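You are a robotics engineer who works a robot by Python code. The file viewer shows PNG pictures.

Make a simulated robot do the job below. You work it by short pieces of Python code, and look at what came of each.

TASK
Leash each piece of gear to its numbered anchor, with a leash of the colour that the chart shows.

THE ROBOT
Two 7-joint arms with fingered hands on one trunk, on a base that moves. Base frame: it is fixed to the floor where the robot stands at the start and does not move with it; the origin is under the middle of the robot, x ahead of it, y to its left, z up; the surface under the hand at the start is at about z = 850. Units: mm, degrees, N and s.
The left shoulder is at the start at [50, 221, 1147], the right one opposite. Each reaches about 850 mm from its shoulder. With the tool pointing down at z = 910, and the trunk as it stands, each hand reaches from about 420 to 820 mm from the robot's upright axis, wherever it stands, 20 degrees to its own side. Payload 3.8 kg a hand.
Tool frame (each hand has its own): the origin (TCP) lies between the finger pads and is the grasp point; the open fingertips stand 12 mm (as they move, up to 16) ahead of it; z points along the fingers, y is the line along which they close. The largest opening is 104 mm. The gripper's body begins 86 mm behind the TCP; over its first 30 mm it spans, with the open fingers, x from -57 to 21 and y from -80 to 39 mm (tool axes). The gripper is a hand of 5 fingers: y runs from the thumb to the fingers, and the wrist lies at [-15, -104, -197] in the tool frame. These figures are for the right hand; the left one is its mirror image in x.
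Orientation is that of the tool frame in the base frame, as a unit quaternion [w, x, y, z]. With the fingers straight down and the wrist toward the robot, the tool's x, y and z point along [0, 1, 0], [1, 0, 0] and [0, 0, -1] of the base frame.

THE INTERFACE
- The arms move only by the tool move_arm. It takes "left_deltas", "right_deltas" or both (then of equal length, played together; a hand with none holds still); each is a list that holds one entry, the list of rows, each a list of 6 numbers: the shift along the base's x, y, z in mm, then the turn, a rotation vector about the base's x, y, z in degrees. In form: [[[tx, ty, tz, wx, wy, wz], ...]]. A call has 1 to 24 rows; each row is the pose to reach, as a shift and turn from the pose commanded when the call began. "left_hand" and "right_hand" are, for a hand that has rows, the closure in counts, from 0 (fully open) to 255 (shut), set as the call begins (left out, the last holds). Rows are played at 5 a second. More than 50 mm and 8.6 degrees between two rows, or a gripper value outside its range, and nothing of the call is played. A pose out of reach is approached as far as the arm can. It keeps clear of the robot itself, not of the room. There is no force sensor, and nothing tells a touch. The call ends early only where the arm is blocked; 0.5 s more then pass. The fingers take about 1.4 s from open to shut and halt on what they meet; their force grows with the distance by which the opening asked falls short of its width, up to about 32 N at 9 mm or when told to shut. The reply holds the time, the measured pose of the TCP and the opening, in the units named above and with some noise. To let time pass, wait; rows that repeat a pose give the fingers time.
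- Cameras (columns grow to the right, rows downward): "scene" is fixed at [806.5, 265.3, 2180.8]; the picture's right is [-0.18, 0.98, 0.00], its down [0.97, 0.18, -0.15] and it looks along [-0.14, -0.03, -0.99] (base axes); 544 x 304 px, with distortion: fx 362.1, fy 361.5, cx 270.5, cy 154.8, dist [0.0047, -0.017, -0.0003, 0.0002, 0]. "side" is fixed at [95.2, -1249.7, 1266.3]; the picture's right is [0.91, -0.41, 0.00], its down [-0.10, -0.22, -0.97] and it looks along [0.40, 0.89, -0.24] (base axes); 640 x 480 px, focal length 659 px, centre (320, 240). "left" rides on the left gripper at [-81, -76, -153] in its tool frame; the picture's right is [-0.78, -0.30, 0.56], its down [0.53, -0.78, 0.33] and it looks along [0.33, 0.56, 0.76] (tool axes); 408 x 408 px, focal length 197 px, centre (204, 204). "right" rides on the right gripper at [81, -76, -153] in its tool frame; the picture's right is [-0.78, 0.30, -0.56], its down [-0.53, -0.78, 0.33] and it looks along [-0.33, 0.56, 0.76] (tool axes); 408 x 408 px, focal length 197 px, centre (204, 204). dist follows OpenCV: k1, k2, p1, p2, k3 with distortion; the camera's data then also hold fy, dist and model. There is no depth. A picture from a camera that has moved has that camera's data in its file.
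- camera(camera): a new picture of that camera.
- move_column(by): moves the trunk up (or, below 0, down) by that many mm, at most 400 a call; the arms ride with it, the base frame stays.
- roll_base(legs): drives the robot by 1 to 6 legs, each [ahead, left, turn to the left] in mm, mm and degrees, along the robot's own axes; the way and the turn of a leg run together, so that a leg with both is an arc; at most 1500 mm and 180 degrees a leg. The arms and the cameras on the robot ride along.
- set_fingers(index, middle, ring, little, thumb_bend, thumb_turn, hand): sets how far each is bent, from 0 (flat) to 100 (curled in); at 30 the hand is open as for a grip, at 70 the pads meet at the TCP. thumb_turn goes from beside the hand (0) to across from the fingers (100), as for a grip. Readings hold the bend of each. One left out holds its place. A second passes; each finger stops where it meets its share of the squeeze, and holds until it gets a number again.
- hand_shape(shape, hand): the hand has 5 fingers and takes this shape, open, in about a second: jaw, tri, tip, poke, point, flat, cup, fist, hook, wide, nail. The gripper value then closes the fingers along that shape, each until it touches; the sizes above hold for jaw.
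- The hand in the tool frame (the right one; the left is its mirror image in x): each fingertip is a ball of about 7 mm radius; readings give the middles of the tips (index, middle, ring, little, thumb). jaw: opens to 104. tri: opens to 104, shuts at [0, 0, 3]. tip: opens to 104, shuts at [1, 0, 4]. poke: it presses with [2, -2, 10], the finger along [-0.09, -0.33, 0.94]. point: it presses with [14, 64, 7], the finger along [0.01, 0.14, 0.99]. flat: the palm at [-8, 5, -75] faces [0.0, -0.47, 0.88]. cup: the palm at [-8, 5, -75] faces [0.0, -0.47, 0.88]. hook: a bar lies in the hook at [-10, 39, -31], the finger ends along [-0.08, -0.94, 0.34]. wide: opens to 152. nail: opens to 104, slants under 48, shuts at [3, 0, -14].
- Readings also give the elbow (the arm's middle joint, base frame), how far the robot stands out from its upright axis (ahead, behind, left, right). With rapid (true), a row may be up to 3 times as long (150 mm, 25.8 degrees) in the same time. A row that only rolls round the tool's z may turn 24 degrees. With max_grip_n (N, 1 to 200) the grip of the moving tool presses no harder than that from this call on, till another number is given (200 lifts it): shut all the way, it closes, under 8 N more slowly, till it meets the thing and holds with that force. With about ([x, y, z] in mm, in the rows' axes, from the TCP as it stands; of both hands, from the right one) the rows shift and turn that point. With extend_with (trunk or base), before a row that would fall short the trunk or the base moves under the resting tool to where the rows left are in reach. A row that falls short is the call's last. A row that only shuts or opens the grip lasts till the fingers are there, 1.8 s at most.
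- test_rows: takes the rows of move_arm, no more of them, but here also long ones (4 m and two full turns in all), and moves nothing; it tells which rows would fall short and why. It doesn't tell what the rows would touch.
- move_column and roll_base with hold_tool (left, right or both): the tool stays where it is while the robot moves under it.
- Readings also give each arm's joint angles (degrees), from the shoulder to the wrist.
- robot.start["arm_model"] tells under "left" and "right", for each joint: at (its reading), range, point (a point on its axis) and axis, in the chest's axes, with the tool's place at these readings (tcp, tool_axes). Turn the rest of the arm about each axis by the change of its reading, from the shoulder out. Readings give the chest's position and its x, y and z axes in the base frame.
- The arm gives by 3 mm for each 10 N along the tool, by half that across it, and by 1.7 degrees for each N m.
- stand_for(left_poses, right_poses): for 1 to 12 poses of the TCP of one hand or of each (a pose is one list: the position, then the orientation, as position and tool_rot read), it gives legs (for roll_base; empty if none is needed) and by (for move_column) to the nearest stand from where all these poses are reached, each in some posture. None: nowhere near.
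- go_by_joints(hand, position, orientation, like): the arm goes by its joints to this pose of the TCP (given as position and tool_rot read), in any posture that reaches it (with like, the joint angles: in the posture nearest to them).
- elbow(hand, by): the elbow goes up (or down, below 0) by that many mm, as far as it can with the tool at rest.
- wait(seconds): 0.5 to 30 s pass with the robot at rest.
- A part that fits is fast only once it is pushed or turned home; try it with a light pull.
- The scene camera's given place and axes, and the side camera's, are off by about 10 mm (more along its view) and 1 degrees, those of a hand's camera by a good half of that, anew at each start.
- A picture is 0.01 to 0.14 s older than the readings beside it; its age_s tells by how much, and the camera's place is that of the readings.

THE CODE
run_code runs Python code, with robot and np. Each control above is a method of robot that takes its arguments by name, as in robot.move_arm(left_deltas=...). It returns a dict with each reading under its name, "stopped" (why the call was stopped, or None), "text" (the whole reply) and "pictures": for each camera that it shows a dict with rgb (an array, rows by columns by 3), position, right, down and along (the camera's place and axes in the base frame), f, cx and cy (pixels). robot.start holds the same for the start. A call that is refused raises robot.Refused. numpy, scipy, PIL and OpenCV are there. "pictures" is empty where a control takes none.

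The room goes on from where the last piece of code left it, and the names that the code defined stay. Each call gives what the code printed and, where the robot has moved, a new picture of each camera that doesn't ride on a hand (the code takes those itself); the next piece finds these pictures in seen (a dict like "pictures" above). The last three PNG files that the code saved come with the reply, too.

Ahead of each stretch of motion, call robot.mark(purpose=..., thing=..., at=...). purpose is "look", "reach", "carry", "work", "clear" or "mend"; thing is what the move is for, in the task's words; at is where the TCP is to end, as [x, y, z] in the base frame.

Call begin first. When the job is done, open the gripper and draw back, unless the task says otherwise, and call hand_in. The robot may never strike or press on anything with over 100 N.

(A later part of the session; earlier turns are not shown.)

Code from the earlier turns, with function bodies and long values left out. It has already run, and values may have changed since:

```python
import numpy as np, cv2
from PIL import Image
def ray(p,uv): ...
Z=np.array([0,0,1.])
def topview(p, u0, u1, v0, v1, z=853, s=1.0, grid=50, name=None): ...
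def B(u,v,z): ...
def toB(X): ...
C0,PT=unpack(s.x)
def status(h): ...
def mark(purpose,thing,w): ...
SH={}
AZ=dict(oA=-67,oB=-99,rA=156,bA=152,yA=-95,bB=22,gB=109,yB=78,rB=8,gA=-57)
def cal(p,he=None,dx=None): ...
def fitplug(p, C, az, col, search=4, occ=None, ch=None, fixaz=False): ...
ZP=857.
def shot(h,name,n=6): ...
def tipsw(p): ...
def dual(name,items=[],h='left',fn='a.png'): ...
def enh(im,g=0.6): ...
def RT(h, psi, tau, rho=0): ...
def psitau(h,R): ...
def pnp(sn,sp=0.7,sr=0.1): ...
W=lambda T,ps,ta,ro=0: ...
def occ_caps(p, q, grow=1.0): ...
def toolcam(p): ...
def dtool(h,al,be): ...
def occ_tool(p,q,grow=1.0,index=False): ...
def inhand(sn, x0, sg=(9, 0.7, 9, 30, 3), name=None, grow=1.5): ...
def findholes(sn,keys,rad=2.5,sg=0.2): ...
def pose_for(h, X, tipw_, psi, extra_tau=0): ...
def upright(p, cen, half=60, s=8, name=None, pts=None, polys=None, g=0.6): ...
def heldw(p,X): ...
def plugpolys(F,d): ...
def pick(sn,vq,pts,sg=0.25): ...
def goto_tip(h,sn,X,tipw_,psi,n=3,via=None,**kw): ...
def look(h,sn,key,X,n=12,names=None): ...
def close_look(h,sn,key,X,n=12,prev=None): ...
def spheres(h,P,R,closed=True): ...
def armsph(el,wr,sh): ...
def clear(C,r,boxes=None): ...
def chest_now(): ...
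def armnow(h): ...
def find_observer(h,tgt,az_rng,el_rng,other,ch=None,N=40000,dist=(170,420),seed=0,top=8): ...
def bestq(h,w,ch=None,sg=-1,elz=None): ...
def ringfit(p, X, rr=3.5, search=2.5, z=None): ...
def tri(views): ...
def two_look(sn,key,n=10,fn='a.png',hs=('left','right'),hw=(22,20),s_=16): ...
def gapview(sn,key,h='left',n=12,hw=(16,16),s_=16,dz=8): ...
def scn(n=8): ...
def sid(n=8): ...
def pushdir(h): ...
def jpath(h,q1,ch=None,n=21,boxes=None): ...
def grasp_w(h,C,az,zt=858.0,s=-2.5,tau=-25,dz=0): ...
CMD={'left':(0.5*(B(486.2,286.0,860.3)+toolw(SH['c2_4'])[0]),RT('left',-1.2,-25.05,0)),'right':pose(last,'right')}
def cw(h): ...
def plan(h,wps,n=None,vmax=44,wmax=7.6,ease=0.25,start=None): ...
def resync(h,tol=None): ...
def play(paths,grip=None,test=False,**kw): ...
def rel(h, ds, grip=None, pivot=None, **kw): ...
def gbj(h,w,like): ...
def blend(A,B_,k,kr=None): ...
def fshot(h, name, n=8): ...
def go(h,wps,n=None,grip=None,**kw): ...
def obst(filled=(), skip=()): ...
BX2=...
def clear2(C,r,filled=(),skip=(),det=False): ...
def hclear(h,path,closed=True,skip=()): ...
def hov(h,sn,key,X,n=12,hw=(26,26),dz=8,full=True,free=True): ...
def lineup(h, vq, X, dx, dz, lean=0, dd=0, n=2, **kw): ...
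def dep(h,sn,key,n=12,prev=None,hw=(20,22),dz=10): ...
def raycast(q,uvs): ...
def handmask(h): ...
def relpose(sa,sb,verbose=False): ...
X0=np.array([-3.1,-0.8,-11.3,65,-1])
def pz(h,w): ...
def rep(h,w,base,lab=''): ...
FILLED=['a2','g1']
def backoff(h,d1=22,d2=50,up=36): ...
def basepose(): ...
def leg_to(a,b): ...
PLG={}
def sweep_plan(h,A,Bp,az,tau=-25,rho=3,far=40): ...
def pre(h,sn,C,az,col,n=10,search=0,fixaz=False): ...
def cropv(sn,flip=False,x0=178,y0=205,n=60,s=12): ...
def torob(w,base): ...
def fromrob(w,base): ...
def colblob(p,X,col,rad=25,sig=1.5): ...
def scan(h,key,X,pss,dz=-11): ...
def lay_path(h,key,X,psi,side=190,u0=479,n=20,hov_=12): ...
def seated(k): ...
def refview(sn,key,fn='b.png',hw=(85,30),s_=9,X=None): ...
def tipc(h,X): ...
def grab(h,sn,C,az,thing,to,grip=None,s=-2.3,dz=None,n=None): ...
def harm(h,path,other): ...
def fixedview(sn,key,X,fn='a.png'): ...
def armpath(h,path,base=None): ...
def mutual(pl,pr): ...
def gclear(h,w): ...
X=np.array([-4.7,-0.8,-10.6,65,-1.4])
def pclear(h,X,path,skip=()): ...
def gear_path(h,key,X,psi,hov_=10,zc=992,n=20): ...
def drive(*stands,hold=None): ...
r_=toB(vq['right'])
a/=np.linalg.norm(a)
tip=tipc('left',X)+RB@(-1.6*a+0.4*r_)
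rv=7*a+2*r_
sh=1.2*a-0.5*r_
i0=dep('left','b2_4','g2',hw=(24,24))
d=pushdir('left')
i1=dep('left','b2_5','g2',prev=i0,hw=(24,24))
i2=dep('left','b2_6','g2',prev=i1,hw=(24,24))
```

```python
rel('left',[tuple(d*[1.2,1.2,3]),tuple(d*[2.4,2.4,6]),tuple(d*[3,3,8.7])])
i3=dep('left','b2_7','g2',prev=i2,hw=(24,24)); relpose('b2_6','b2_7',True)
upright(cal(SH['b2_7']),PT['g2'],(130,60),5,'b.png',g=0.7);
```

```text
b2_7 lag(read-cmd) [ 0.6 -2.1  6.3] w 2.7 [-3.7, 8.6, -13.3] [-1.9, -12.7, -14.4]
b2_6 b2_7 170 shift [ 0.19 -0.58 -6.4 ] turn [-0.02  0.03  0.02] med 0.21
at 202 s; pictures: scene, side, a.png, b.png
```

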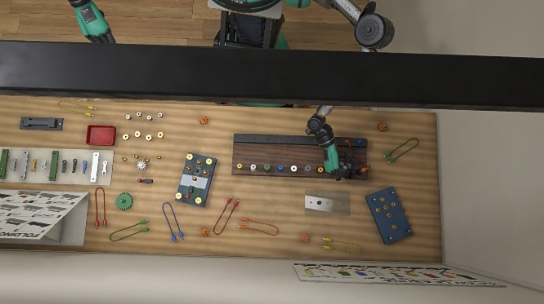

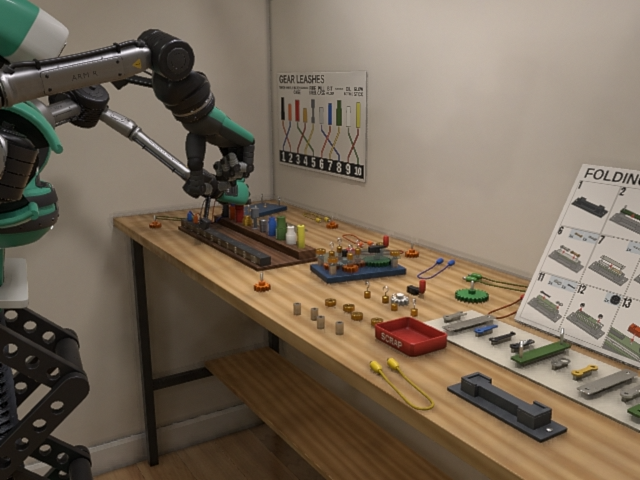

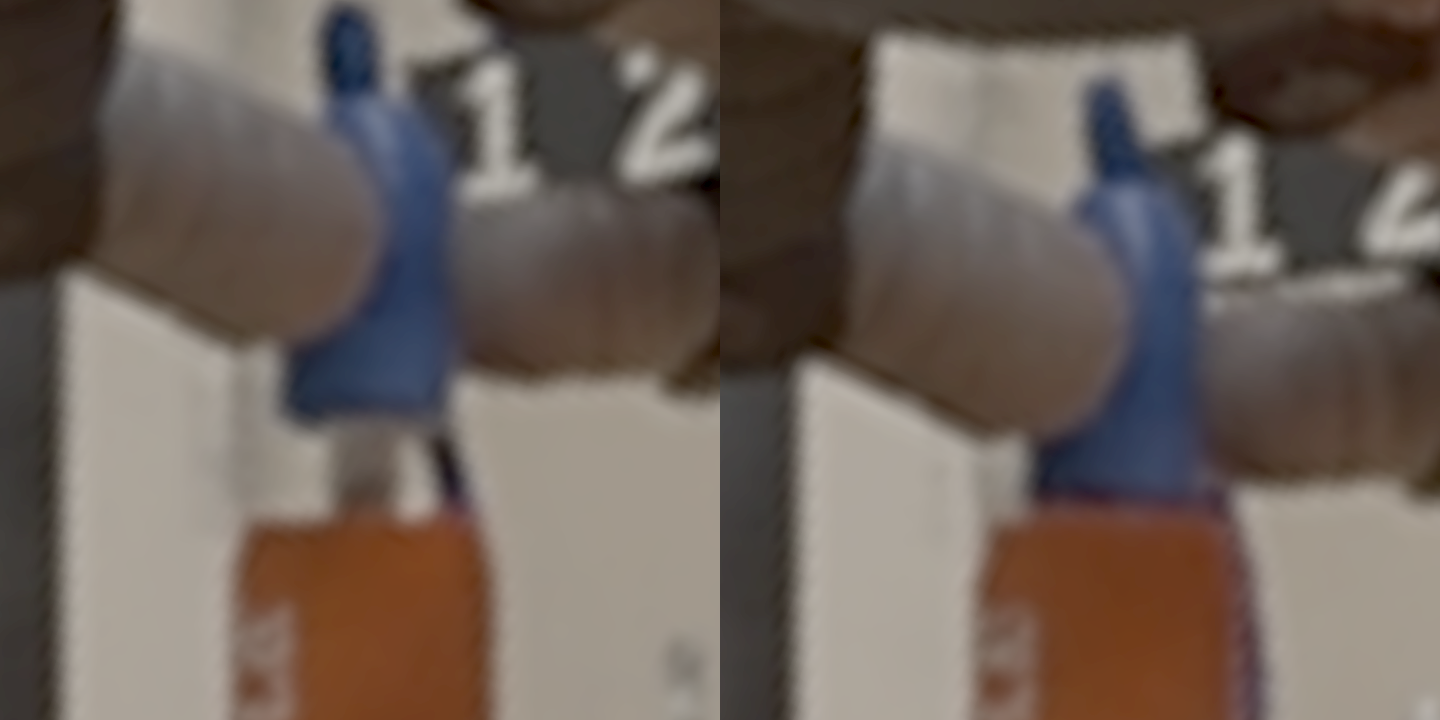

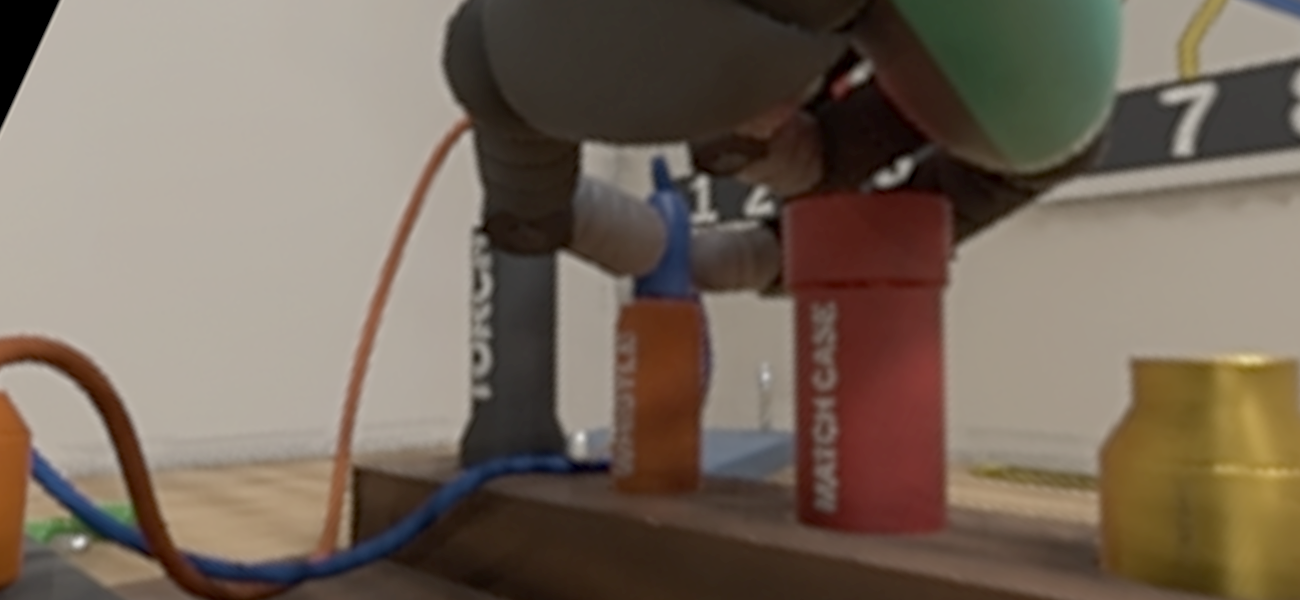

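```python
def release(h,sn,key,lag=9.3,grip=208):
    d=pushdir(h); rel(h,[tuple(-d*[2,2,5]),tuple(-d*[5,5,lag])]); rel(h,[(0,0,0)],grip=grip)
    im=dep(h,sn,key); 
    if key not in FILLED: FILLED.append(key)
    resync(h,3); return im
wl=(600,450,1060,-10,30,0)
mark('clear','blue leash plug in the whistle',wl)
release('left','b2_8','g2')
pl=plan('left',backoff('left',16,40,40)+[wl],n=9); print(hclear('left',pl,skip=('g2',)))
if play({'left':pl},test=True): play({'left':pl}); status('left')
p=fshot('left','b2_9',10); q=cal(p); Image.fromarray(cv2.resize(p['rgb'],None,fx=2.5,fy=2.5,interpolation=cv2.INTER_CUBIC)).save('b.png')
for k in('gA1','gA2'):
    C_,az_,e=fitplug(q,PT[k],AZ[k[:2]],k[0],3); print(k,toB(C_).round(1),round(az_,1),round(e,3),toB(PT[k]).round(1)); PLG[k]=(C_,az_)
    for sn in('b1_9','b1_11'):
        C_,az_,e=fitplug(cal(SH[sn]),PT[k],AZ[k[:2]],k[0],3); print('  ',sn,toB(C_).round(1),round(az_,1),round(e,3))
```

```text
b2_8 lag(read-cmd) [-0.2 -0.  -0.5] w 19.5 [-2.5, 16.1, -13.1] [-2.1, -18.2, -14.7]
[  7.  17.  57.  88. 104. 111. 114. 113. 113.]
9 rows: every row is in reach
left t 206.5 pos [ 600.   449.7 1061.4] psi,tau,roll [-10.2  30.1  -0.1] w 19.4 tips [-2.5, 16.1, -13.1] [-2.1, -18.2, -14.7] el [ 186.  523. 1206.] q [-23. 102.  40. 105.  63. -68.  16.]
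b2_9 read-cmd [-0.7 -0.1  1.2]
gA1 [621.5 604.1 857. ] -56.4 0.066 [621.4 605.  857. ]
   b1_9 [619.6 602.6 857. ] -67.7 0.248
   b1_11 [621.4 603.3 857. ] -60.4 0.098
gA2 [598.8 588.8 857. ] -55.9 0.066 [599.8 590.5 857. ]
   b1_9 [606.5 591.6 857. ] -68.9 0.262
   b1_11 [599.4 588.5 857. ] -55.9 0.047
at 206 s; pictures: scene, side, a.png, b.png
```

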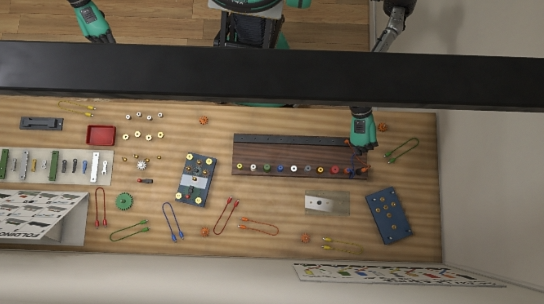

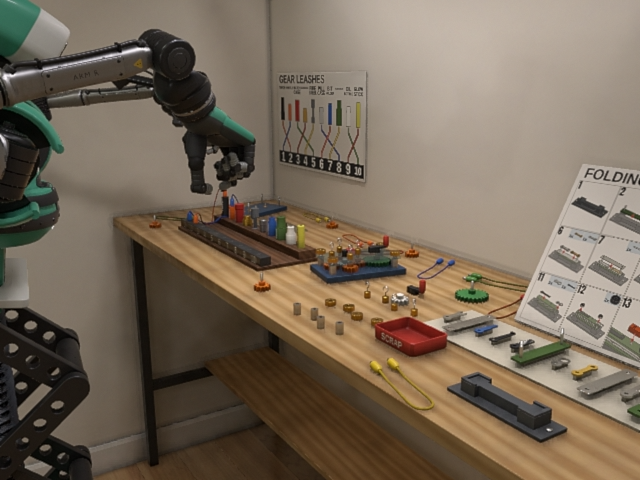

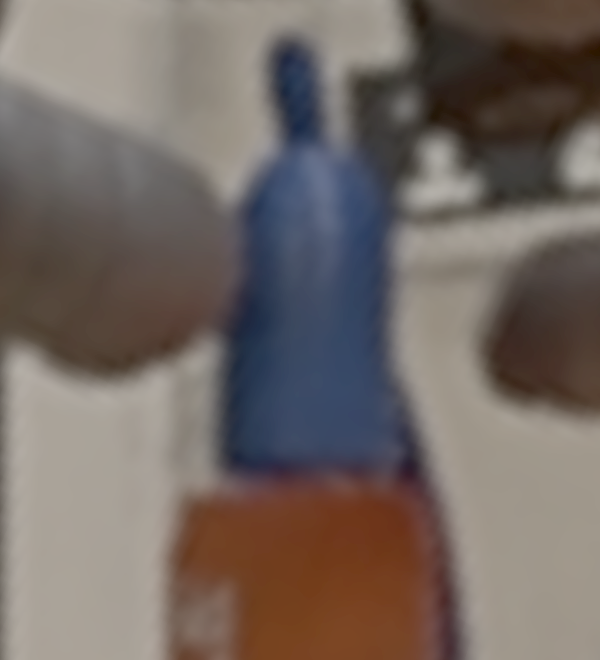

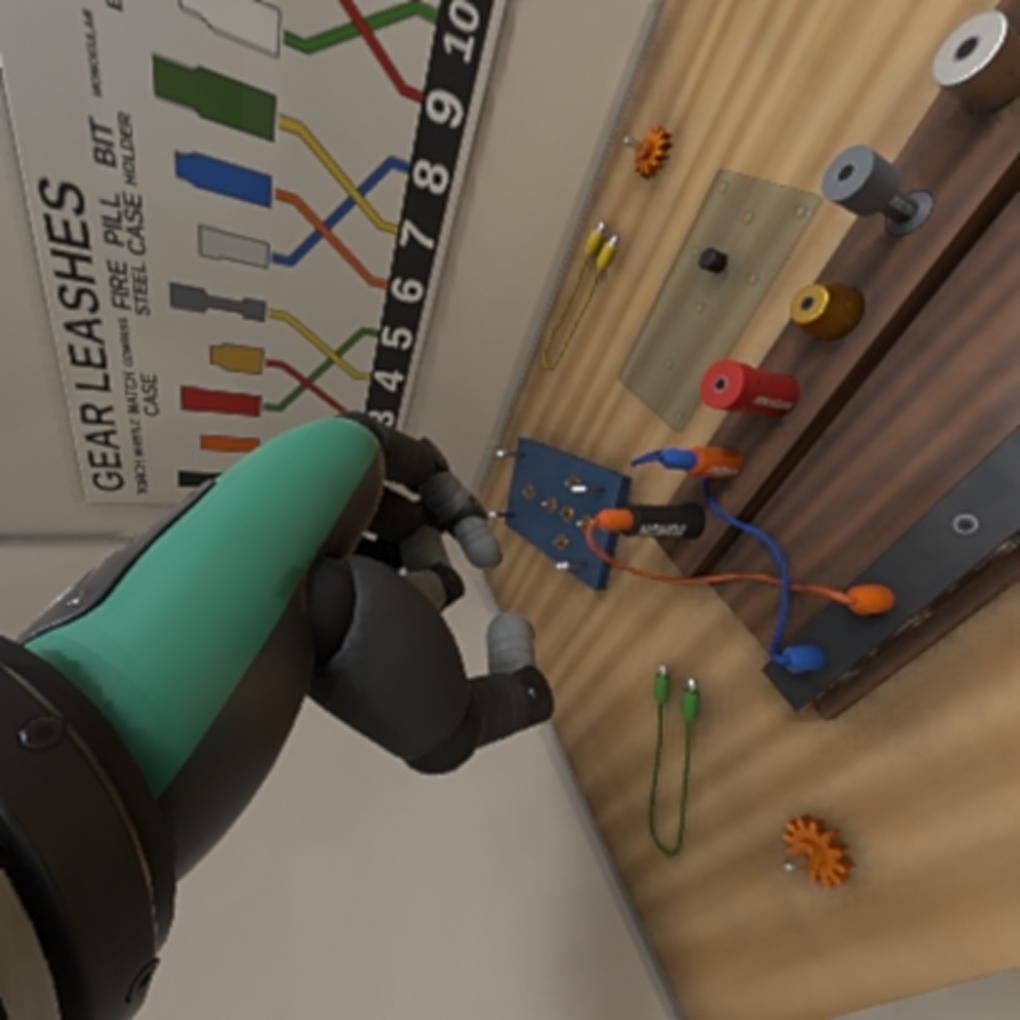

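```python
A_=B(599.1,588.7,ZP); B_=B(621.5,604,ZP); azA=-56
dn,sw=sweep_plan('left',A_,B_,azA); print(np.round(dn+sw,1))
w1=tuple(np.array(dn[2])+[0,0,125,0,8,0]); b=bestq('left',w1); print(b[0].round(),b[1],b[2].round()); J=jpath('left',b[0],n=11); print(J.round().astype(int).tolist())
for w in(dn[2],sw[-1]): print(clear(*spheres('left',B(*w[:3]),RT('left',*w[3:]),False),BX2[1:]).round(),clear2(*spheres('left',B(*w[:3]),RT('left',*w[3:]),False),FILLED,(),True))
print(gclear('left',grasp_w('left',A_,azA)))
pl=plan('left',[w1,dn[0],dn[1]],n=12); play({'left':pl},test=True)
```

```text
gap 27.1
[[561.5 567.4 909.3  34.  -25.    3. ]
 [561.5 567.4 876.3  34.  -25.    3. ]
 [561.5 567.4 864.3  34.  -25.    3. ]
 [565.1 569.8 864.3  34.  -25.    3. ]
 [582.8 581.8 864.3  34.  -25.    3. ]]
[  7.  66.  31.  90.  59. -79.  34.] 35.57812917758531 [ 148.  518. 1044.]
[[600, 450, 1061, 131, 176], [595, 474, 1065, 137, 170], [589, 497, 1065, 140, 166], [583, 516, 1063, 141, 162], [577, 533, 1058, 140, 161], [572, 547, 1051, 139, 160], [567, 558, 1041, 138, 162], [563, 566, 1030, 134, 164], [561, 570, 1017, 129, 168], [560, 570, 1003, 122, 158], [561, 567, 989, 113, 149]]
-7.0 (np.float64(62.1), 21, [563.0, 475.0, 905.0, 6.0], np.float64(-6.9))
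3.0 (np.float64(63.5), 21, [563.0, 475.0, 905.0, 6.0], np.float64(0.4))
(np.float64(18.2), 12, [549.0, 578.0, 895.0])
16 rows: every row is in reach
at 206 s; pictures: scene, side
```

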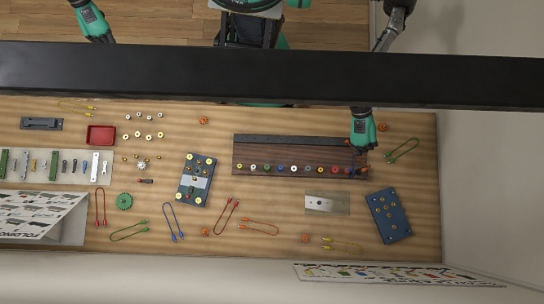

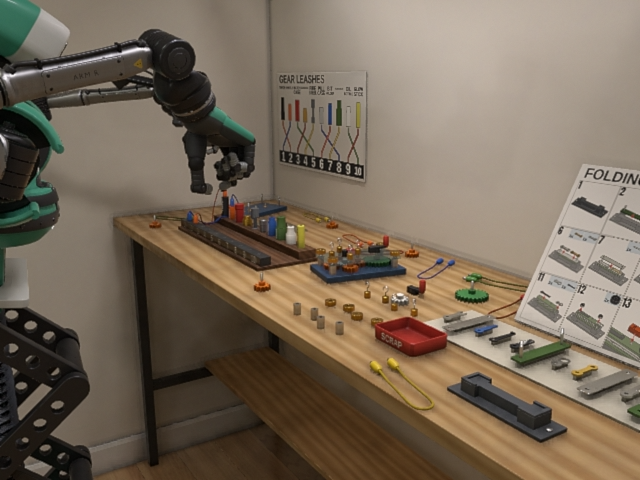

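```python
q1=cal(SH['b1_11']); q2=cal(SH['b2_9'])
top,_=tri([(q1,np.array([303,307])/792*408),(q2,np.array([789,867])/2.5)]); print(toB(top),_)
Image.fromarray(topview(q1,450,660,490,720,858,4,20)).save('a.png')
cog=toB(top)
BX2=[b for b in BX2 if b[:4]!=(470,520,545,600)]+[(cog[0]-20,cog[0]+20,cog[1]-20,cog[1]+20,850,866),(cog[0]-5,cog[0]+5,cog[1]-5,cog[1]+5,850,886)]
for t in(-25,-10):
    dn,sw=sweep_plan('left',A_,B_,azA,tau=t); print(t,[clear(*spheres('left',B(*w[:3]),RT('left',*w[3:]),False),BX2[1:]).round() for w in dn+sw])
```

```text
[494.42 568.92 885.63] [array([0.25, 0.6 ]), array([-0.41,  0.07])]
gap 27.1
-25 [np.float64(32.0), np.float64(10.0), np.float64(6.0), np.float64(4.0), np.float64(11.0)]
gap 27.1
-10 [np.float64(32.0), np.float64(10.0), np.float64(6.0), np.float64(4.0), np.float64(11.0)]
at 206 s; pictures: a.png
```

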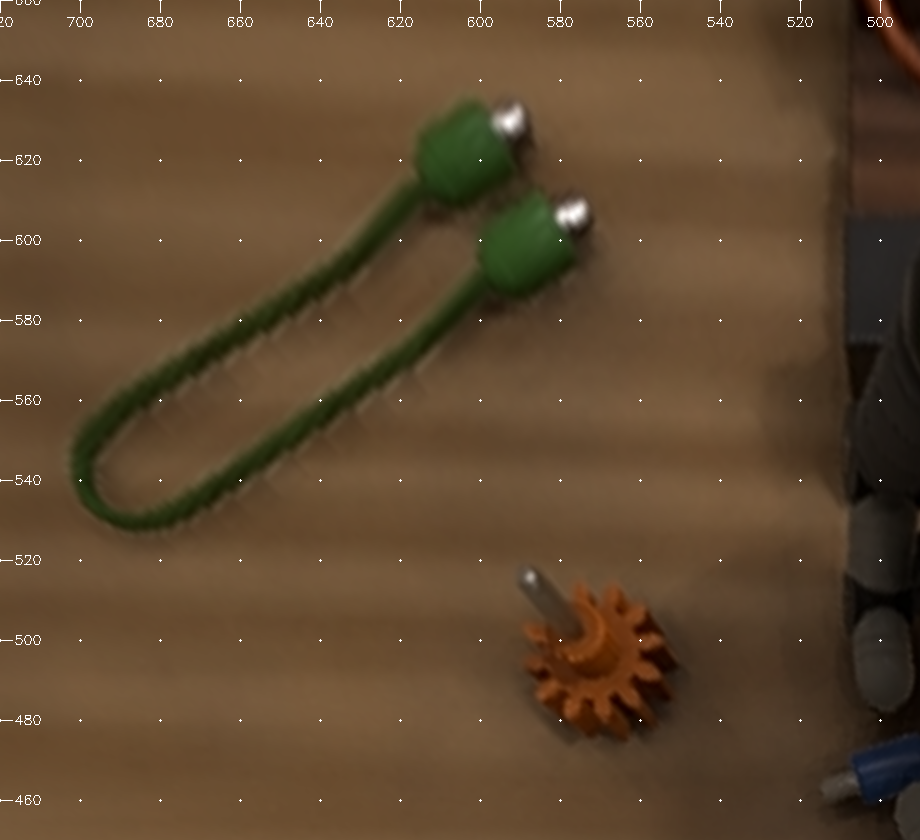

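```python
def sweep(h,A,Bp,az,tau=-25,rho=3,n0=9,grip0=0,grip1=192,far=40,via=()):
    dn,sw=sweep_plan(h,A,Bp,az,tau=tau,rho=rho,far=far)
    p1=plan(h,list(via)+dn,n=n0); p2=plan(h,sw,n=4,start=p1[-1]); play({h:p1+p2},grip={h:grip0})
    w=grasp_w(h,A,az,dz=16,s=-0.8)
    go(h,[tuple(0.5*(np.array(sw[-1])+w)+[0,0,6,0,0,0]),w],n=8,grip=grip1); status(h)
dn,sw=sweep_plan('left',A_,B_,azA,tau=-18,rho=4)
w1=tuple(np.array(dn[2])+[0,0,125,0,4,0]); b=bestq('left',w1)
mark('reach','green leash',grasp_w('left',A_,azA))
gbj('left',w1,b[0]); status('left')
sweep('left',A_,B_,azA,tau=-18,rho=4,n0=10)
C,az=pre('left','g1_0',A_,azA,'g')
```

```text
gap 27.1
left t 208.3 pos [562.  567.2 990.4] psi,tau,roll [ 34.  -14.1   4.2] w 19.4 tips [-2.5, 16.1, -13.1] [-2.1, -18.2, -14.7] el [ 150.  523. 1061.] q [  7.  70.  27.  89.  60. -79.  35.]
gap 27.1
left t 213.7 pos [601.7 585.  861.2] psi,tau,roll [ 34.1 -24.9   0.3] w 24.5 tips [-3.5, 16.7, -15.9] [-2.0, -19.6, -16.1] el [156. 488. 992.] q [ 11.  55.  21.  74.  59. -58.  23.]
g1_0 read-cmd [-0.  -1.1  0.9]
plug [599.6 589.1 857. ] -55.4 rms 0.048 tips [613.1 598.  876.4] [582.2 578.9 876. ]
at 214 s; pictures: scene, side, a.png
```

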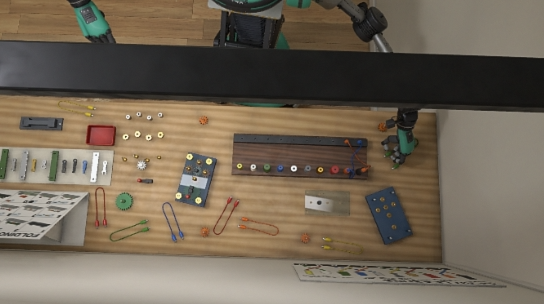

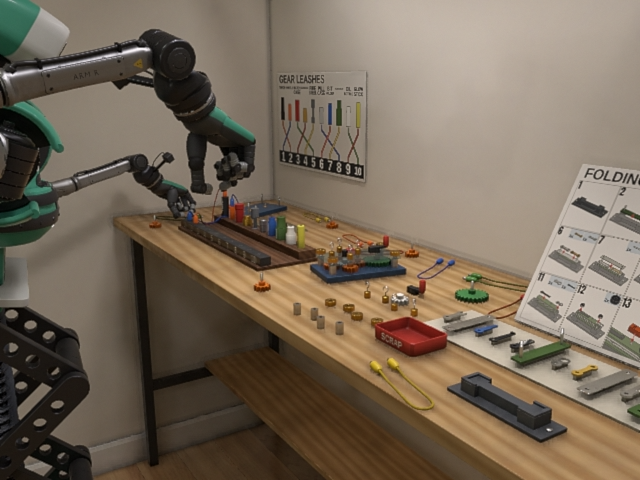

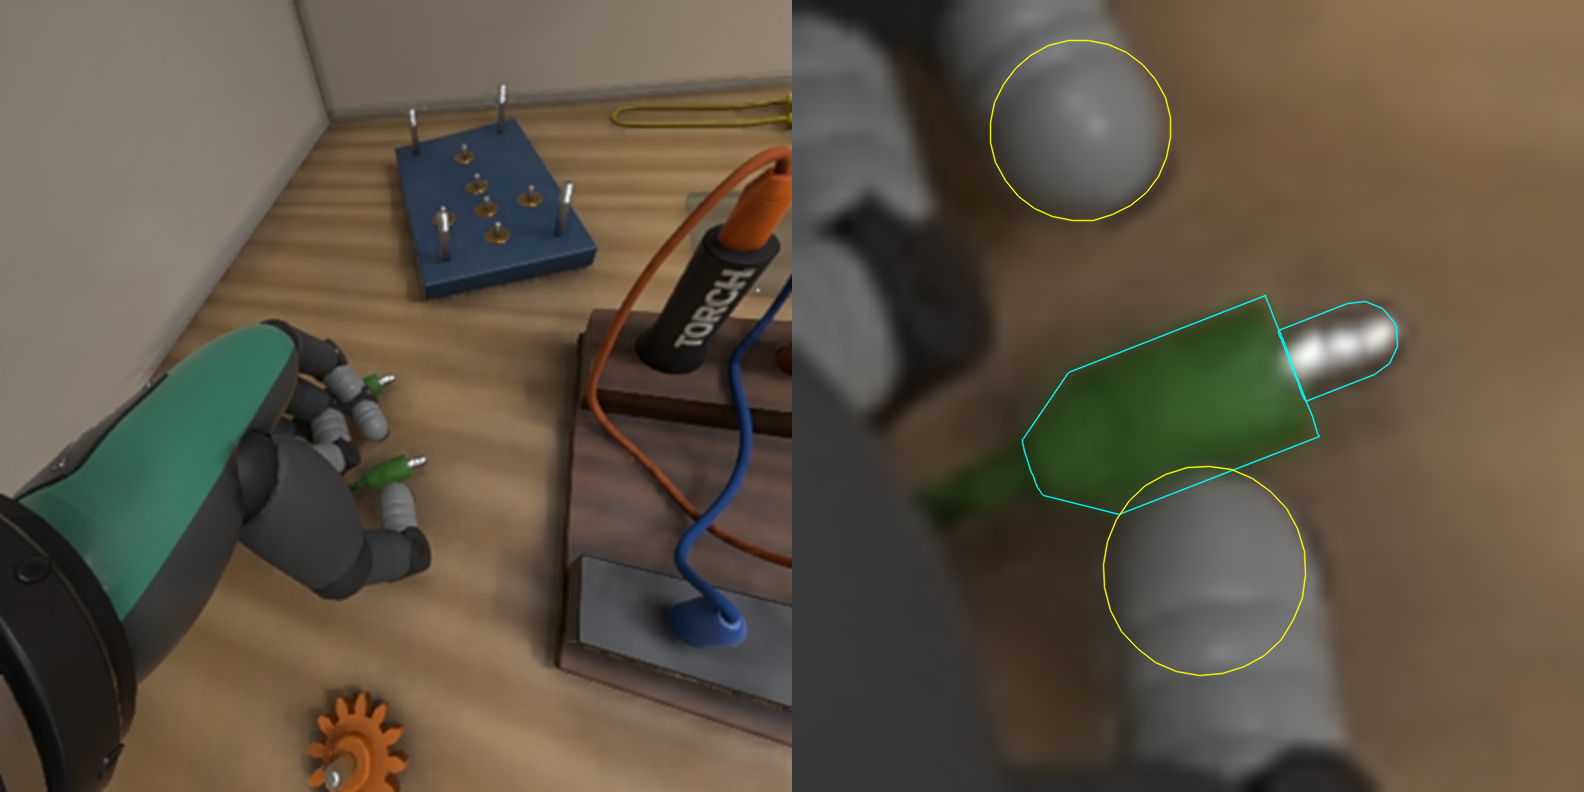

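```python
wa=pose_for('left',X0,PT['a5']-Z*8,-80)
X=grab('left','g1_1',C,az,'green leash to anchor 5',wa,s=-2.0)
```

```text
left t 214.8 pos [601.4 589.4 843.3] psi,tau,roll [ 34.5 -25.2  -0.1] w 25.3 tips [-2.6, 20.2, -13.5] [-2.1, -19.9, -15.3] el [157. 484. 987.] q [ 11.  54.  21.  73.  59. -56.  22.]
left t 216.3 pos [601.  589.3 843.2] psi,tau,roll [ 34.5 -25.1  -0.2] w 7.4 tips [-3.2, 8.7, -14.6] [-2.9, -13.4, -15.5] el [157. 484. 987.] q [ 11.  54.  21.  73.  59. -56.  22.]
expected in hand [ -3.4  -0.3 -12.4]
left t 217.5 pos [601.7 588.7 871.3] psi,tau,roll [ 34.5 -25.1  -0.2] w 6.0 tips [-3.2, 8.7, -13.1] [-3.2, -12.6, -15.5] el [155. 494. 999.] q [ 10.  56.  22.  76.  60. -58.  25.]
g1_1 read-cmd [ 0.6  1.  -0.9]
g1_1 C [-3.2 -0.2 -7.6] al,be [64.3 -2. ] ball [-16.7  -0.7  -1.1] uv [218.24 231.79] [202.72 237.02] rms 0.052 w 6.0
at 217 s; pictures: scene, side, a.png, b.png
```

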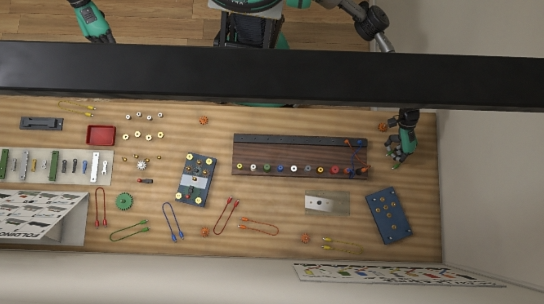

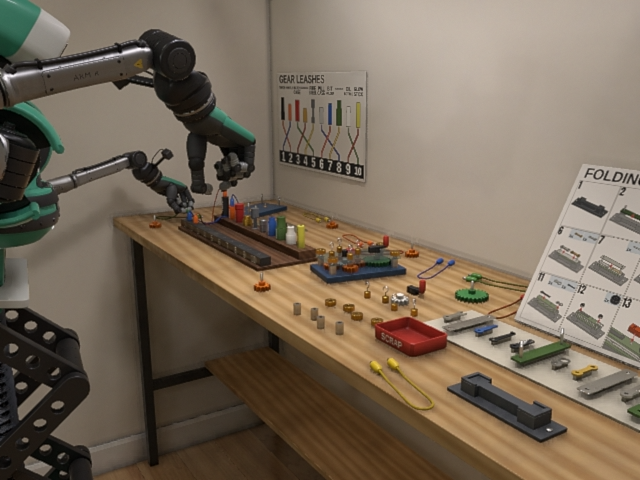

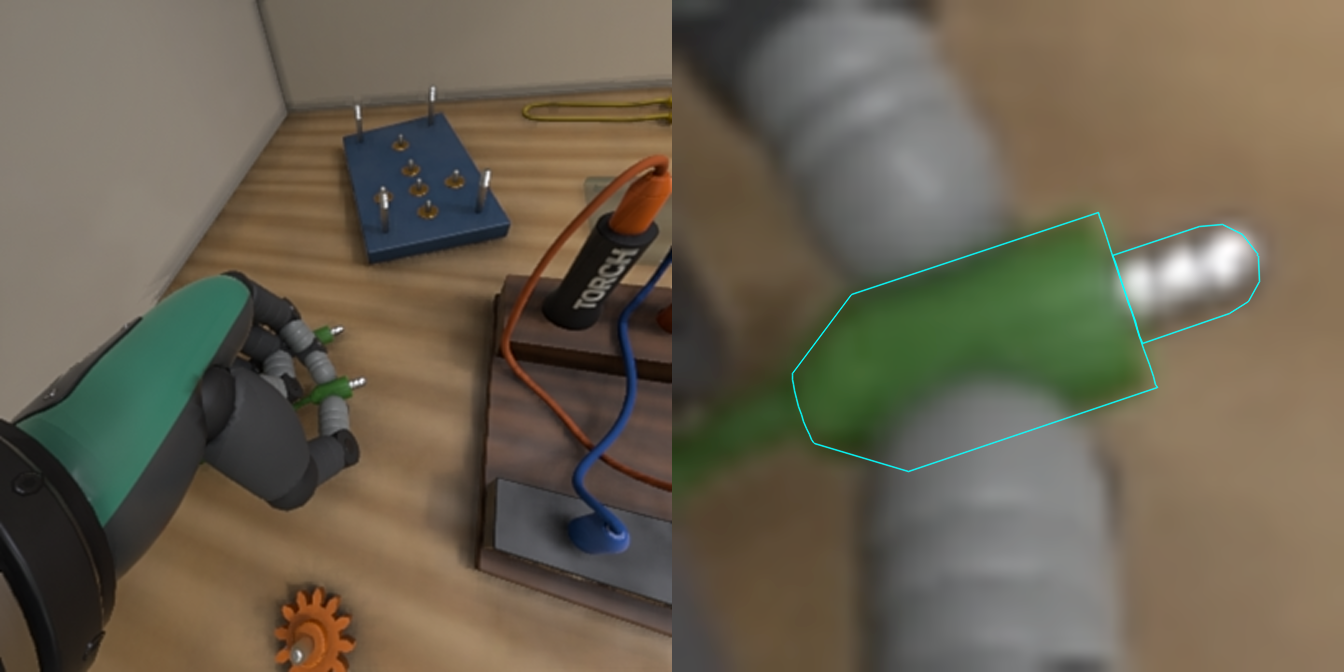

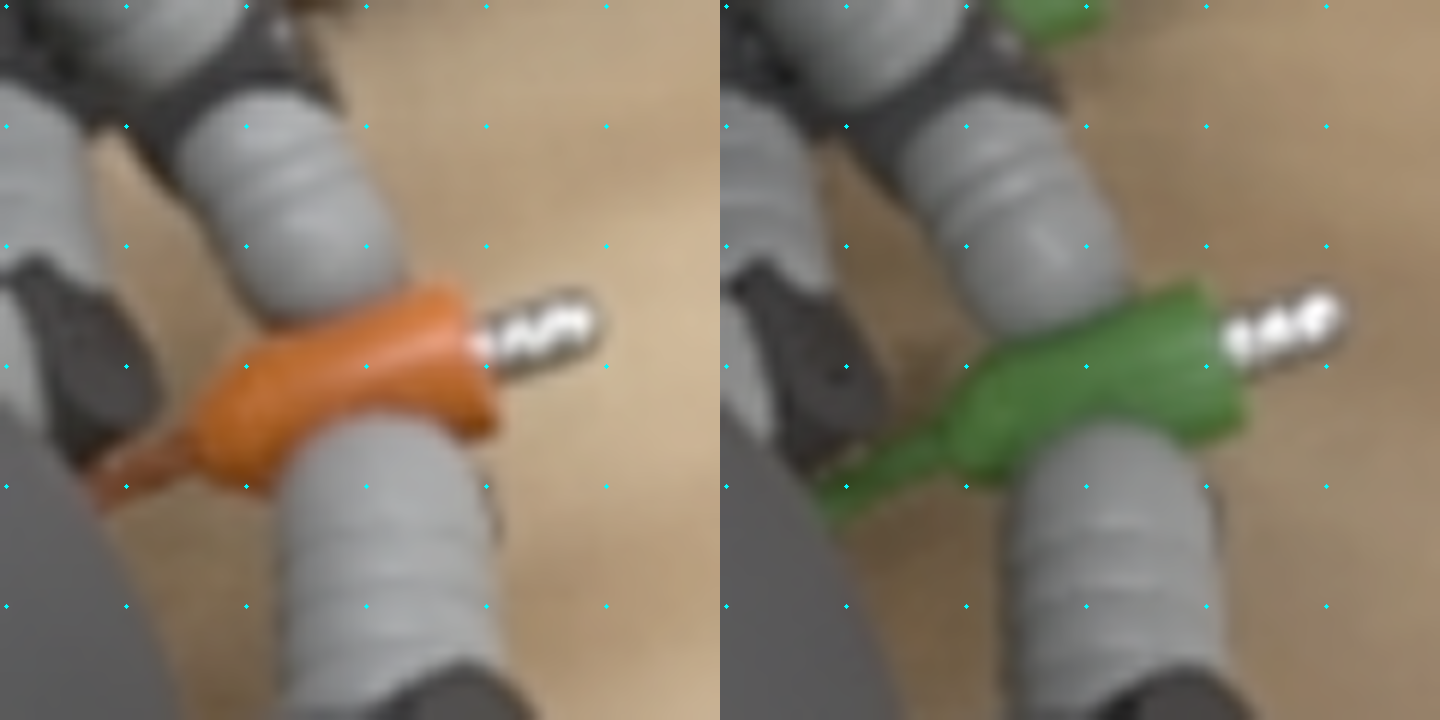

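```python
X=np.array([-5.0,-0.8,-10.3,65,-1.4])
def anchor_wps(h,key,X,psi,p0,t0,side=185,u0=466,off=(0,0),hov_=9):
    wh=pose_for(h,X,PT[key]+Z*hov_,psi); va=toB(PT[key])[1]; v0=va-side
    mix=lambda f:(p0+f*(psi-p0),t0+f*(wh[4]-t0),f*wh[5]); ou,ov=off
    return [(u0-ou,v0-ov,1122)+mix(0),(u0-ou*0.9,v0+18-ov*0.8,1090)+mix(0.12),(u0+2-ou*0.6,v0+60-ov*0.5,1047)+mix(0.35),(u0+26,va-90,1006)+mix(0.58),(550,va-75,976)+mix(0.8),(596,va-62,960)+mix(0.93),(598,va-25,944)+mix(1),(wh[0]+7,wh[1]-2,wh[2]+23)+mix(1),wh],wh
wps,wh=anchor_wps('left','a5',X,-80,-30,15,off=(9,15))
p1=plan('left',[(606,594,980,32,-15,0),(620,603,1125,22,5,0),(580,500,1200,5,15,0),(500,250,1195,-18,15,0),(459,95,1165,-29,15,0)],n=28)
p2=plan('left',wps,n=26,start=p1[-1]); print(len(p1),len(p2),hclear('left',p2))
play({'left':p1+p2},test=True)
for P,R in (p1+p2)[3::5]: rep('left',tuple(toB(P))+psitau('left',R),tuple(basepose().round().tolist()),str(toB(P).round()))
```

```text
28 26 [301. 298. 290. 276. 257. 241. 228. 215. 204. 192. 180. 165. 150. 136. 121. 106.  94.  84.  74.  63.  54.  46.  33.  25.  21.  21.]
54 rows: left hand would fall short: row 18, 19 (row 18: joint 4 at its end (1 is at the shoulder); short by 10.0 mm and 2.0 degrees; another posture of the arm reaches the last pose; with extend_with the robot looks for a place from which the rows are in reach)
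left fingertips at the last pose, as now bent (base frame): [[520.0, 348.0, 911.0], [486.0, 351.0, 937.0], [485.0, 353.0, 956.0], [484.0, 354.0, 969.0], [511.0, 368.0, 911.0]]
[602. 590. 908.] (7.0, 40.0, -8.0) l q[10, 63, 20, 78, 62, -61, 29] m54 el[156, 511, 1026] wr[466, 604, 1085] | q[107, 12, 109, 78, 122, 64, 125] m35 el[375, 302, 1179] wr[466, 604, 1085]
[ 617.  602. 1087.] (7.0, 40.0, -8.0) l q[91, 76, -55, 66, 64, -80, 19] m35 el[220, 514, 1153] wr[516, 571, 1284] | q[103, 10, 71, 66, 117, 81, 139] m32 el[377, 291, 1182] wr[516, 571, 1284]
[ 575.  486. 1200.] (7.0, 40.0, -8.0) l q[138, 75, -95, 85, 73, -92, 11] m23 el[208, 512, 1211] wr[473, 444, 1394] | q[103, -6, 53, 85, 117, 99, 117] m15 el[374, 204, 1191] wr[473, 444, 1394]
[ 515.  300. 1197.] (7.0, 40.0, -8.0) l q[148, 71, -103, 111, 86, -91, 26] m21 el[208, 504, 1237] wr[404, 290, 1391] | q[132, 71, -85, 111, -98, 96, -155] m17 el[223, 503, 1217] wr[404, 290, 1391]
[ 467.  129. 1174.] (7.0, 40.0, -8.0) l q[135, 53, -89, 119, 88, -90, 42] m24 el[274, 445, 1266] wr[358, 143, 1368] | q[135, 53, -89, 119, -92, 90, -138] m24 el[274, 445, 1266] wr[358, 143, 1368]
[ 459.   95. 1165.] (7.0, 40.0, -8.0) l q[134, 49, -89, 120, 88, -89, 45] m24 el[288, 425, 1274] wr[350, 113, 1359] | q[134, 49, -89, 120, -92, 89, -135] m24 el[288, 425, 1274] wr[350, 113, 1359]
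[ 457.   94. 1101.] (7.0, 40.0, -8.0) l q[107, 49, -71, 128, 71, -96, 43] m15 el[322, 424, 1191] wr[344, 112, 1293] | q[107, 49, -71, 128, -109, 96, -137] m15 el[322, 424, 1191] wr[344, 112, 1293]
[ 466.  160. 1038.] (7.0, 40.0, -8.0) l q[54, 53, -32, 144, 44, -99, 7] m0 el[271, 452, 1035] wr[320, 176, 1208] | q[60, 58, -38, 144, -133, 95, -169] m0 el[269, 466, 1061] wr[320, 176, 1208]
[529. 203. 985.] (7.0, 40.0, -8.0) l q[19, 66, -13, 141, 33, -60, -18] m3 el[176, 507, 1031] wr[353, 243, 1118] | q[19, 66, -13, 141, -147, 60, 162] m3 el[176, 507, 1031] wr[353, 243, 1118]
[596. 265. 941.] (7.0, 40.0, -8.0) l q[-5, 68, 2, 123, 47, -22, -53] m21 el[131, 519, 1034] wr[407, 341, 1035] | q[-5, 68, 2, 123, -133, 22, 127] m21 el[131, 519, 1034] wr[407, 341, 1035]
[574. 284. 908.] (7.0, 40.0, -8.0) l q[-17, 63, 10, 123, 52, -19, -64] m20 el[97, 516, 1019] wr[386, 359, 1002] | q[-17, 63, 10, 123, -128, 19, 116] m20 el[97, 516, 1019] wr[386, 359, 1002]
at 217 s; pictures: scene, side
```

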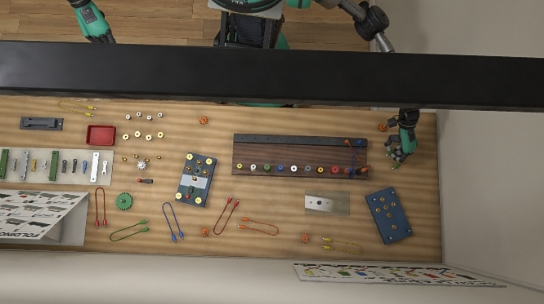

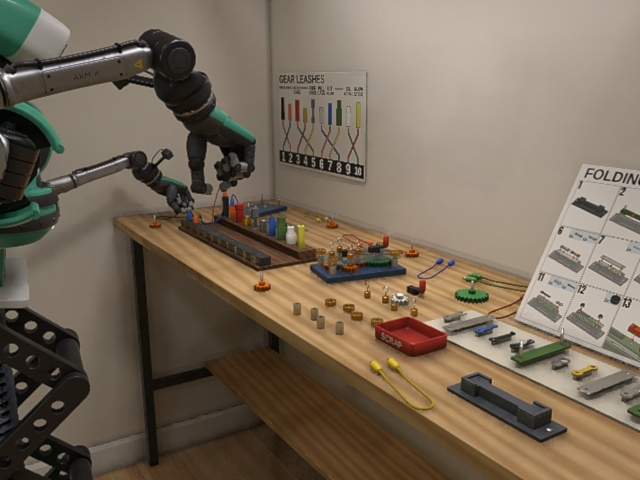

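```python
def anchor_wps(h,key,X,psi,p0,t0,side=185,u0=466,off=(0,0),hov_=9,fr=(0,0.12,0.35,0.58,0.8,0.93)):
    wh=pose_for(h,X,PT[key]+Z*hov_,psi); va=toB(PT[key])[1]; v0=va-side
    mix=lambda f:(p0+f*(psi-p0),t0+f*(wh[4]-t0),f*wh[5]); ou,ov=off
    return [(u0-ou,v0-ov,1122)+mix(fr[0]),(u0-ou,v0+18-ov,1090)+mix(fr[1]),(u0+2-ou*0.8,v0+60-ov*0.8,1047)+mix(fr[2]),(u0+26,va-92-ov*0.5,1006)+mix(fr[3]),(550,va-75,976)+mix(fr[4]),(596,va-62,960)+mix(fr[5]),(598,va-25,944)+mix(1),(wh[0]+7,wh[1]-2,wh[2]+23)+mix(1),wh],wh
wps,wh=anchor_wps('left','a5',X,-80,-30,15,off=(9,15),fr=(0,0,0.03,0.15,0.5,0.85))
p2=plan('left',wps,n=26,start=p1[-1]); print(len(p1),len(p2),hclear('left',p2))
ok=play({'left':p1+p2},test=True)
for P,R in p2[7:18:2]: rep('left',tuple(toB(P))+psitau('left',R),tuple(basepose().round().tolist()),str(toB(P).round()))
```

```text
28 26 [301. 297. 289. 272. 250. 227. 206. 185. 161. 138. 123. 113. 105.  99.  93.  88.  84.  79.  74.  67.  57.  48.  35.  25.  21.  21.]
54 rows: every row is in reach
[ 462.  150. 1043.] (7.0, 40.0, -8.0) l q[63, 50, -35, 136, 53, -106, 29] m8 el[296, 436, 1051] wr[351, 169, 1236] | q[63, 50, -35, 136, -127, 106, -151] m8 el[296, 436, 1051] wr[351, 169, 1236]
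[ 494.  184. 1005.] (7.0, 40.0, -8.0) l q[50, 55, -29, 135, 47, -95, 15] m8 el[257, 462, 1031] wr[372, 199, 1192] | q[56, 60, -36, 135, -130, 91, -162] m8 el[255, 475, 1056] wr[372, 199, 1192]
[522. 198. 988.] (7.0, 40.0, -8.0) l q[45, 59, -30, 134, 43, -84, 4] m10 el[239, 477, 1033] wr[385, 213, 1164] | q[93, 73, -82, 134, -129, 69, -161] m10 el[236, 505, 1142] wr[385, 213, 1164]
[546. 206. 978.] (7.0, 40.0, -8.0) l q[41, 63, -30, 132, 39, -73, -5] m11 el[223, 489, 1040] wr[393, 226, 1140] | q[28, 42, -12, 132, -150, 85, 158] m11 el[216, 426, 948] wr[393, 226, 1140]
[571. 212. 970.] (7.0, 40.0, -8.0) l q[32, 62, -23, 130, 35, -63, -18] m13 el[207, 489, 1020] wr[403, 242, 1116] | q[28, 56, -18, 130, -146, 66, 157] m13 el[204, 475, 996] wr[403, 242, 1116]
[592. 217. 964.] (7.0, 40.0, -8.0) l q[26, 64, -22, 127, 34, -49, -27] m16 el[192, 498, 1026] wr[413, 263, 1090] | q[26, 64, -22, 127, -146, 49, 153] m16 el[192, 498, 1026] wr[413, 263, 1090]
at 217 s; pictures: scene, side
```

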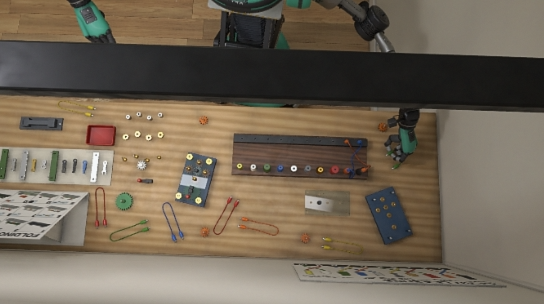

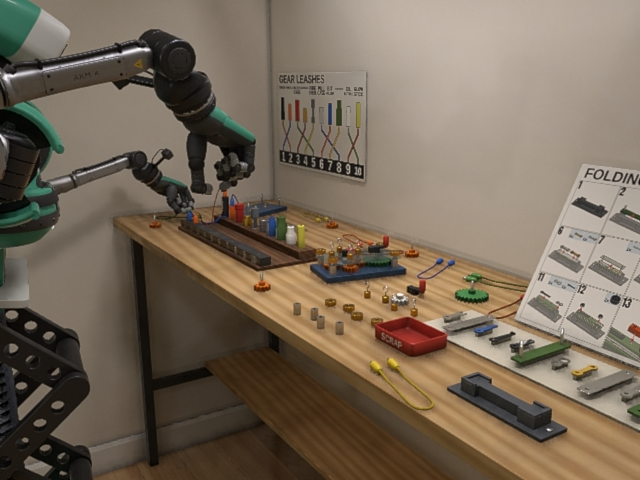

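```python
p1=plan('left',[(606,594,980,32,-15,0),(620,603,1125,22,8,0),(580,500,1195,5,22,0),(500,250,1190,-18,20,0),(459,92,1160,-29,15,0)],n=24,vmax=47,ease=0.2); print(len(p1))
mark('carry','green leash to anchor 5',wa)
play({'left':p1},grip={'left':255},max_grip_n=5); status('left')
def hang(h,col):
    P=CMD[h][0]; G=P+Z*(-245); s1=sid(3); uv=colblob(s1,G,col,16); S_=scn(3); r_=ray(s1,uv); t=(toB(P)[1]+12-toB(s1['position'])[1])/toB(r_)[1]; print('hangs at',toB(s1['position']+t*r_).round())
    p=shot(h,'tmp',3); Image.fromarray(np.hstack([cv2.resize(p['rgb'],(736,736),interpolation=cv2.INTER_CUBIC),upright(s1,P-Z*150,(200,230),1.6,None,g=0.7)[0]])).save('a.png')
hang('left','g')
```

```text
24
left t 222.6 pos [ 458.3   92.2 1159.4] psi,tau,roll [-29.1  15.1   0.3] w 5.1 tips [-4.1, 9.6, -13.2] [-3.2, -12.6, -15.5] el [ 331.  406. 1209.] q [ 109.   44.  -64.  120.   76. -104.   44.]
hangs at [444. 104. 928.]
at 225 s; pictures: scene, side, a.png
```

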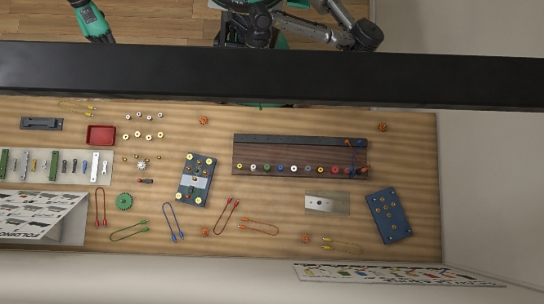

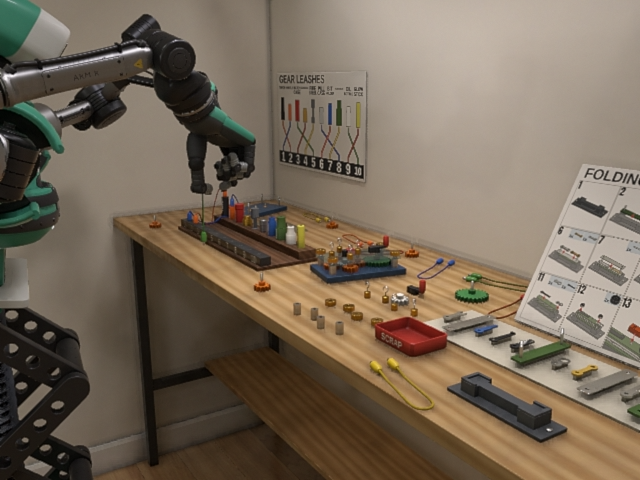

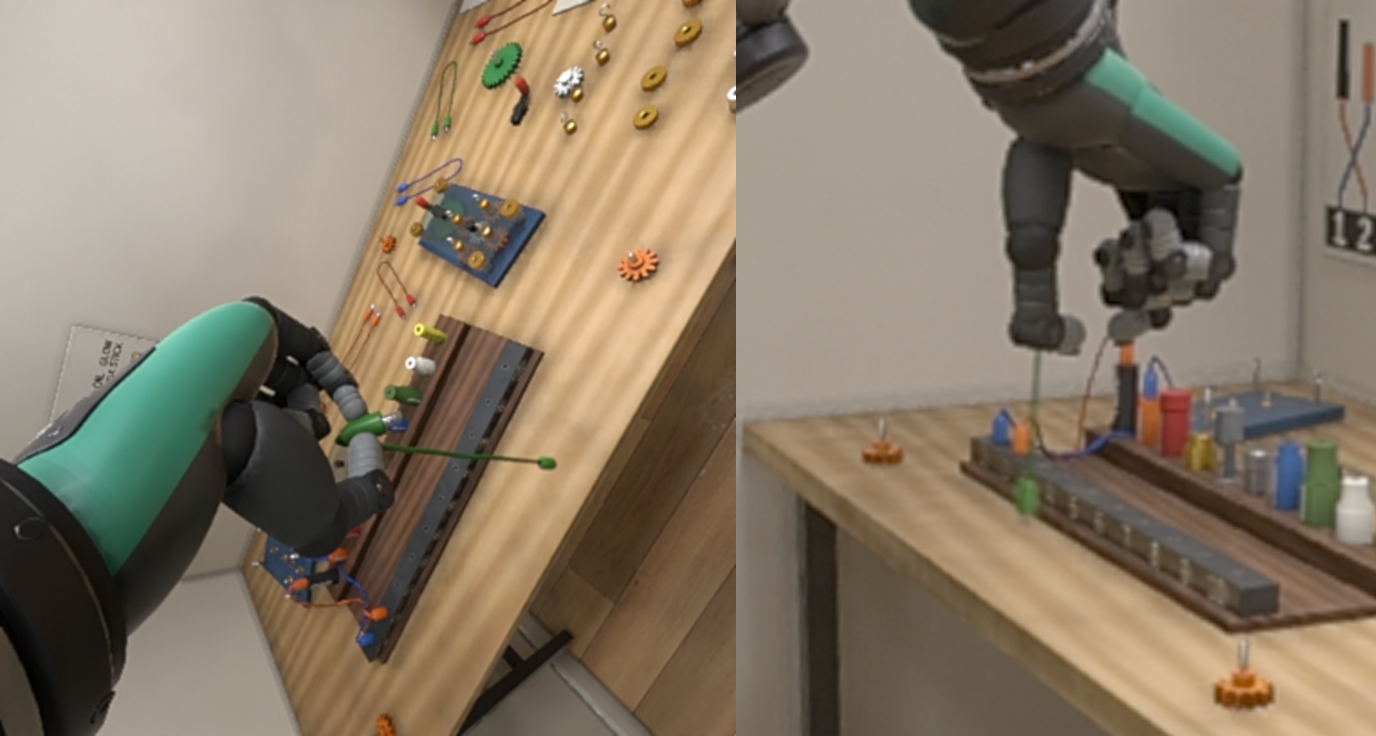

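```python
def hang(h,col,sn,ref):
    P=CMD[h][0]; G=P+Z*(-238); s1=sid(4); p=fshot(h,sn,8); q=cal(p)
    X_,e=tri([(s1,colblob(s1,G,col,14)),(q,colblob(q,G,col,22))]); print('hangs at',toB(X_).round(),'from TCP',toB(X_-P).round(),e)
    x0=178 if h=='right' else 170; Image.fromarray(np.hstack([cropv(ref,False,x0),cropv(sn,False,x0)])).save('a.png'); return toB(X_-P)
off=hang('left','g','g1_2','g1_1')
```

```text
g1_2 read-cmd [-1.3  0.4 -0.9]
hangs at [459. 104. 923.] from TCP [   0.   12. -237.] [array([ 0.13, -0.04]), array([0.14, 0.13])]
at 225 s; pictures: a.png
```

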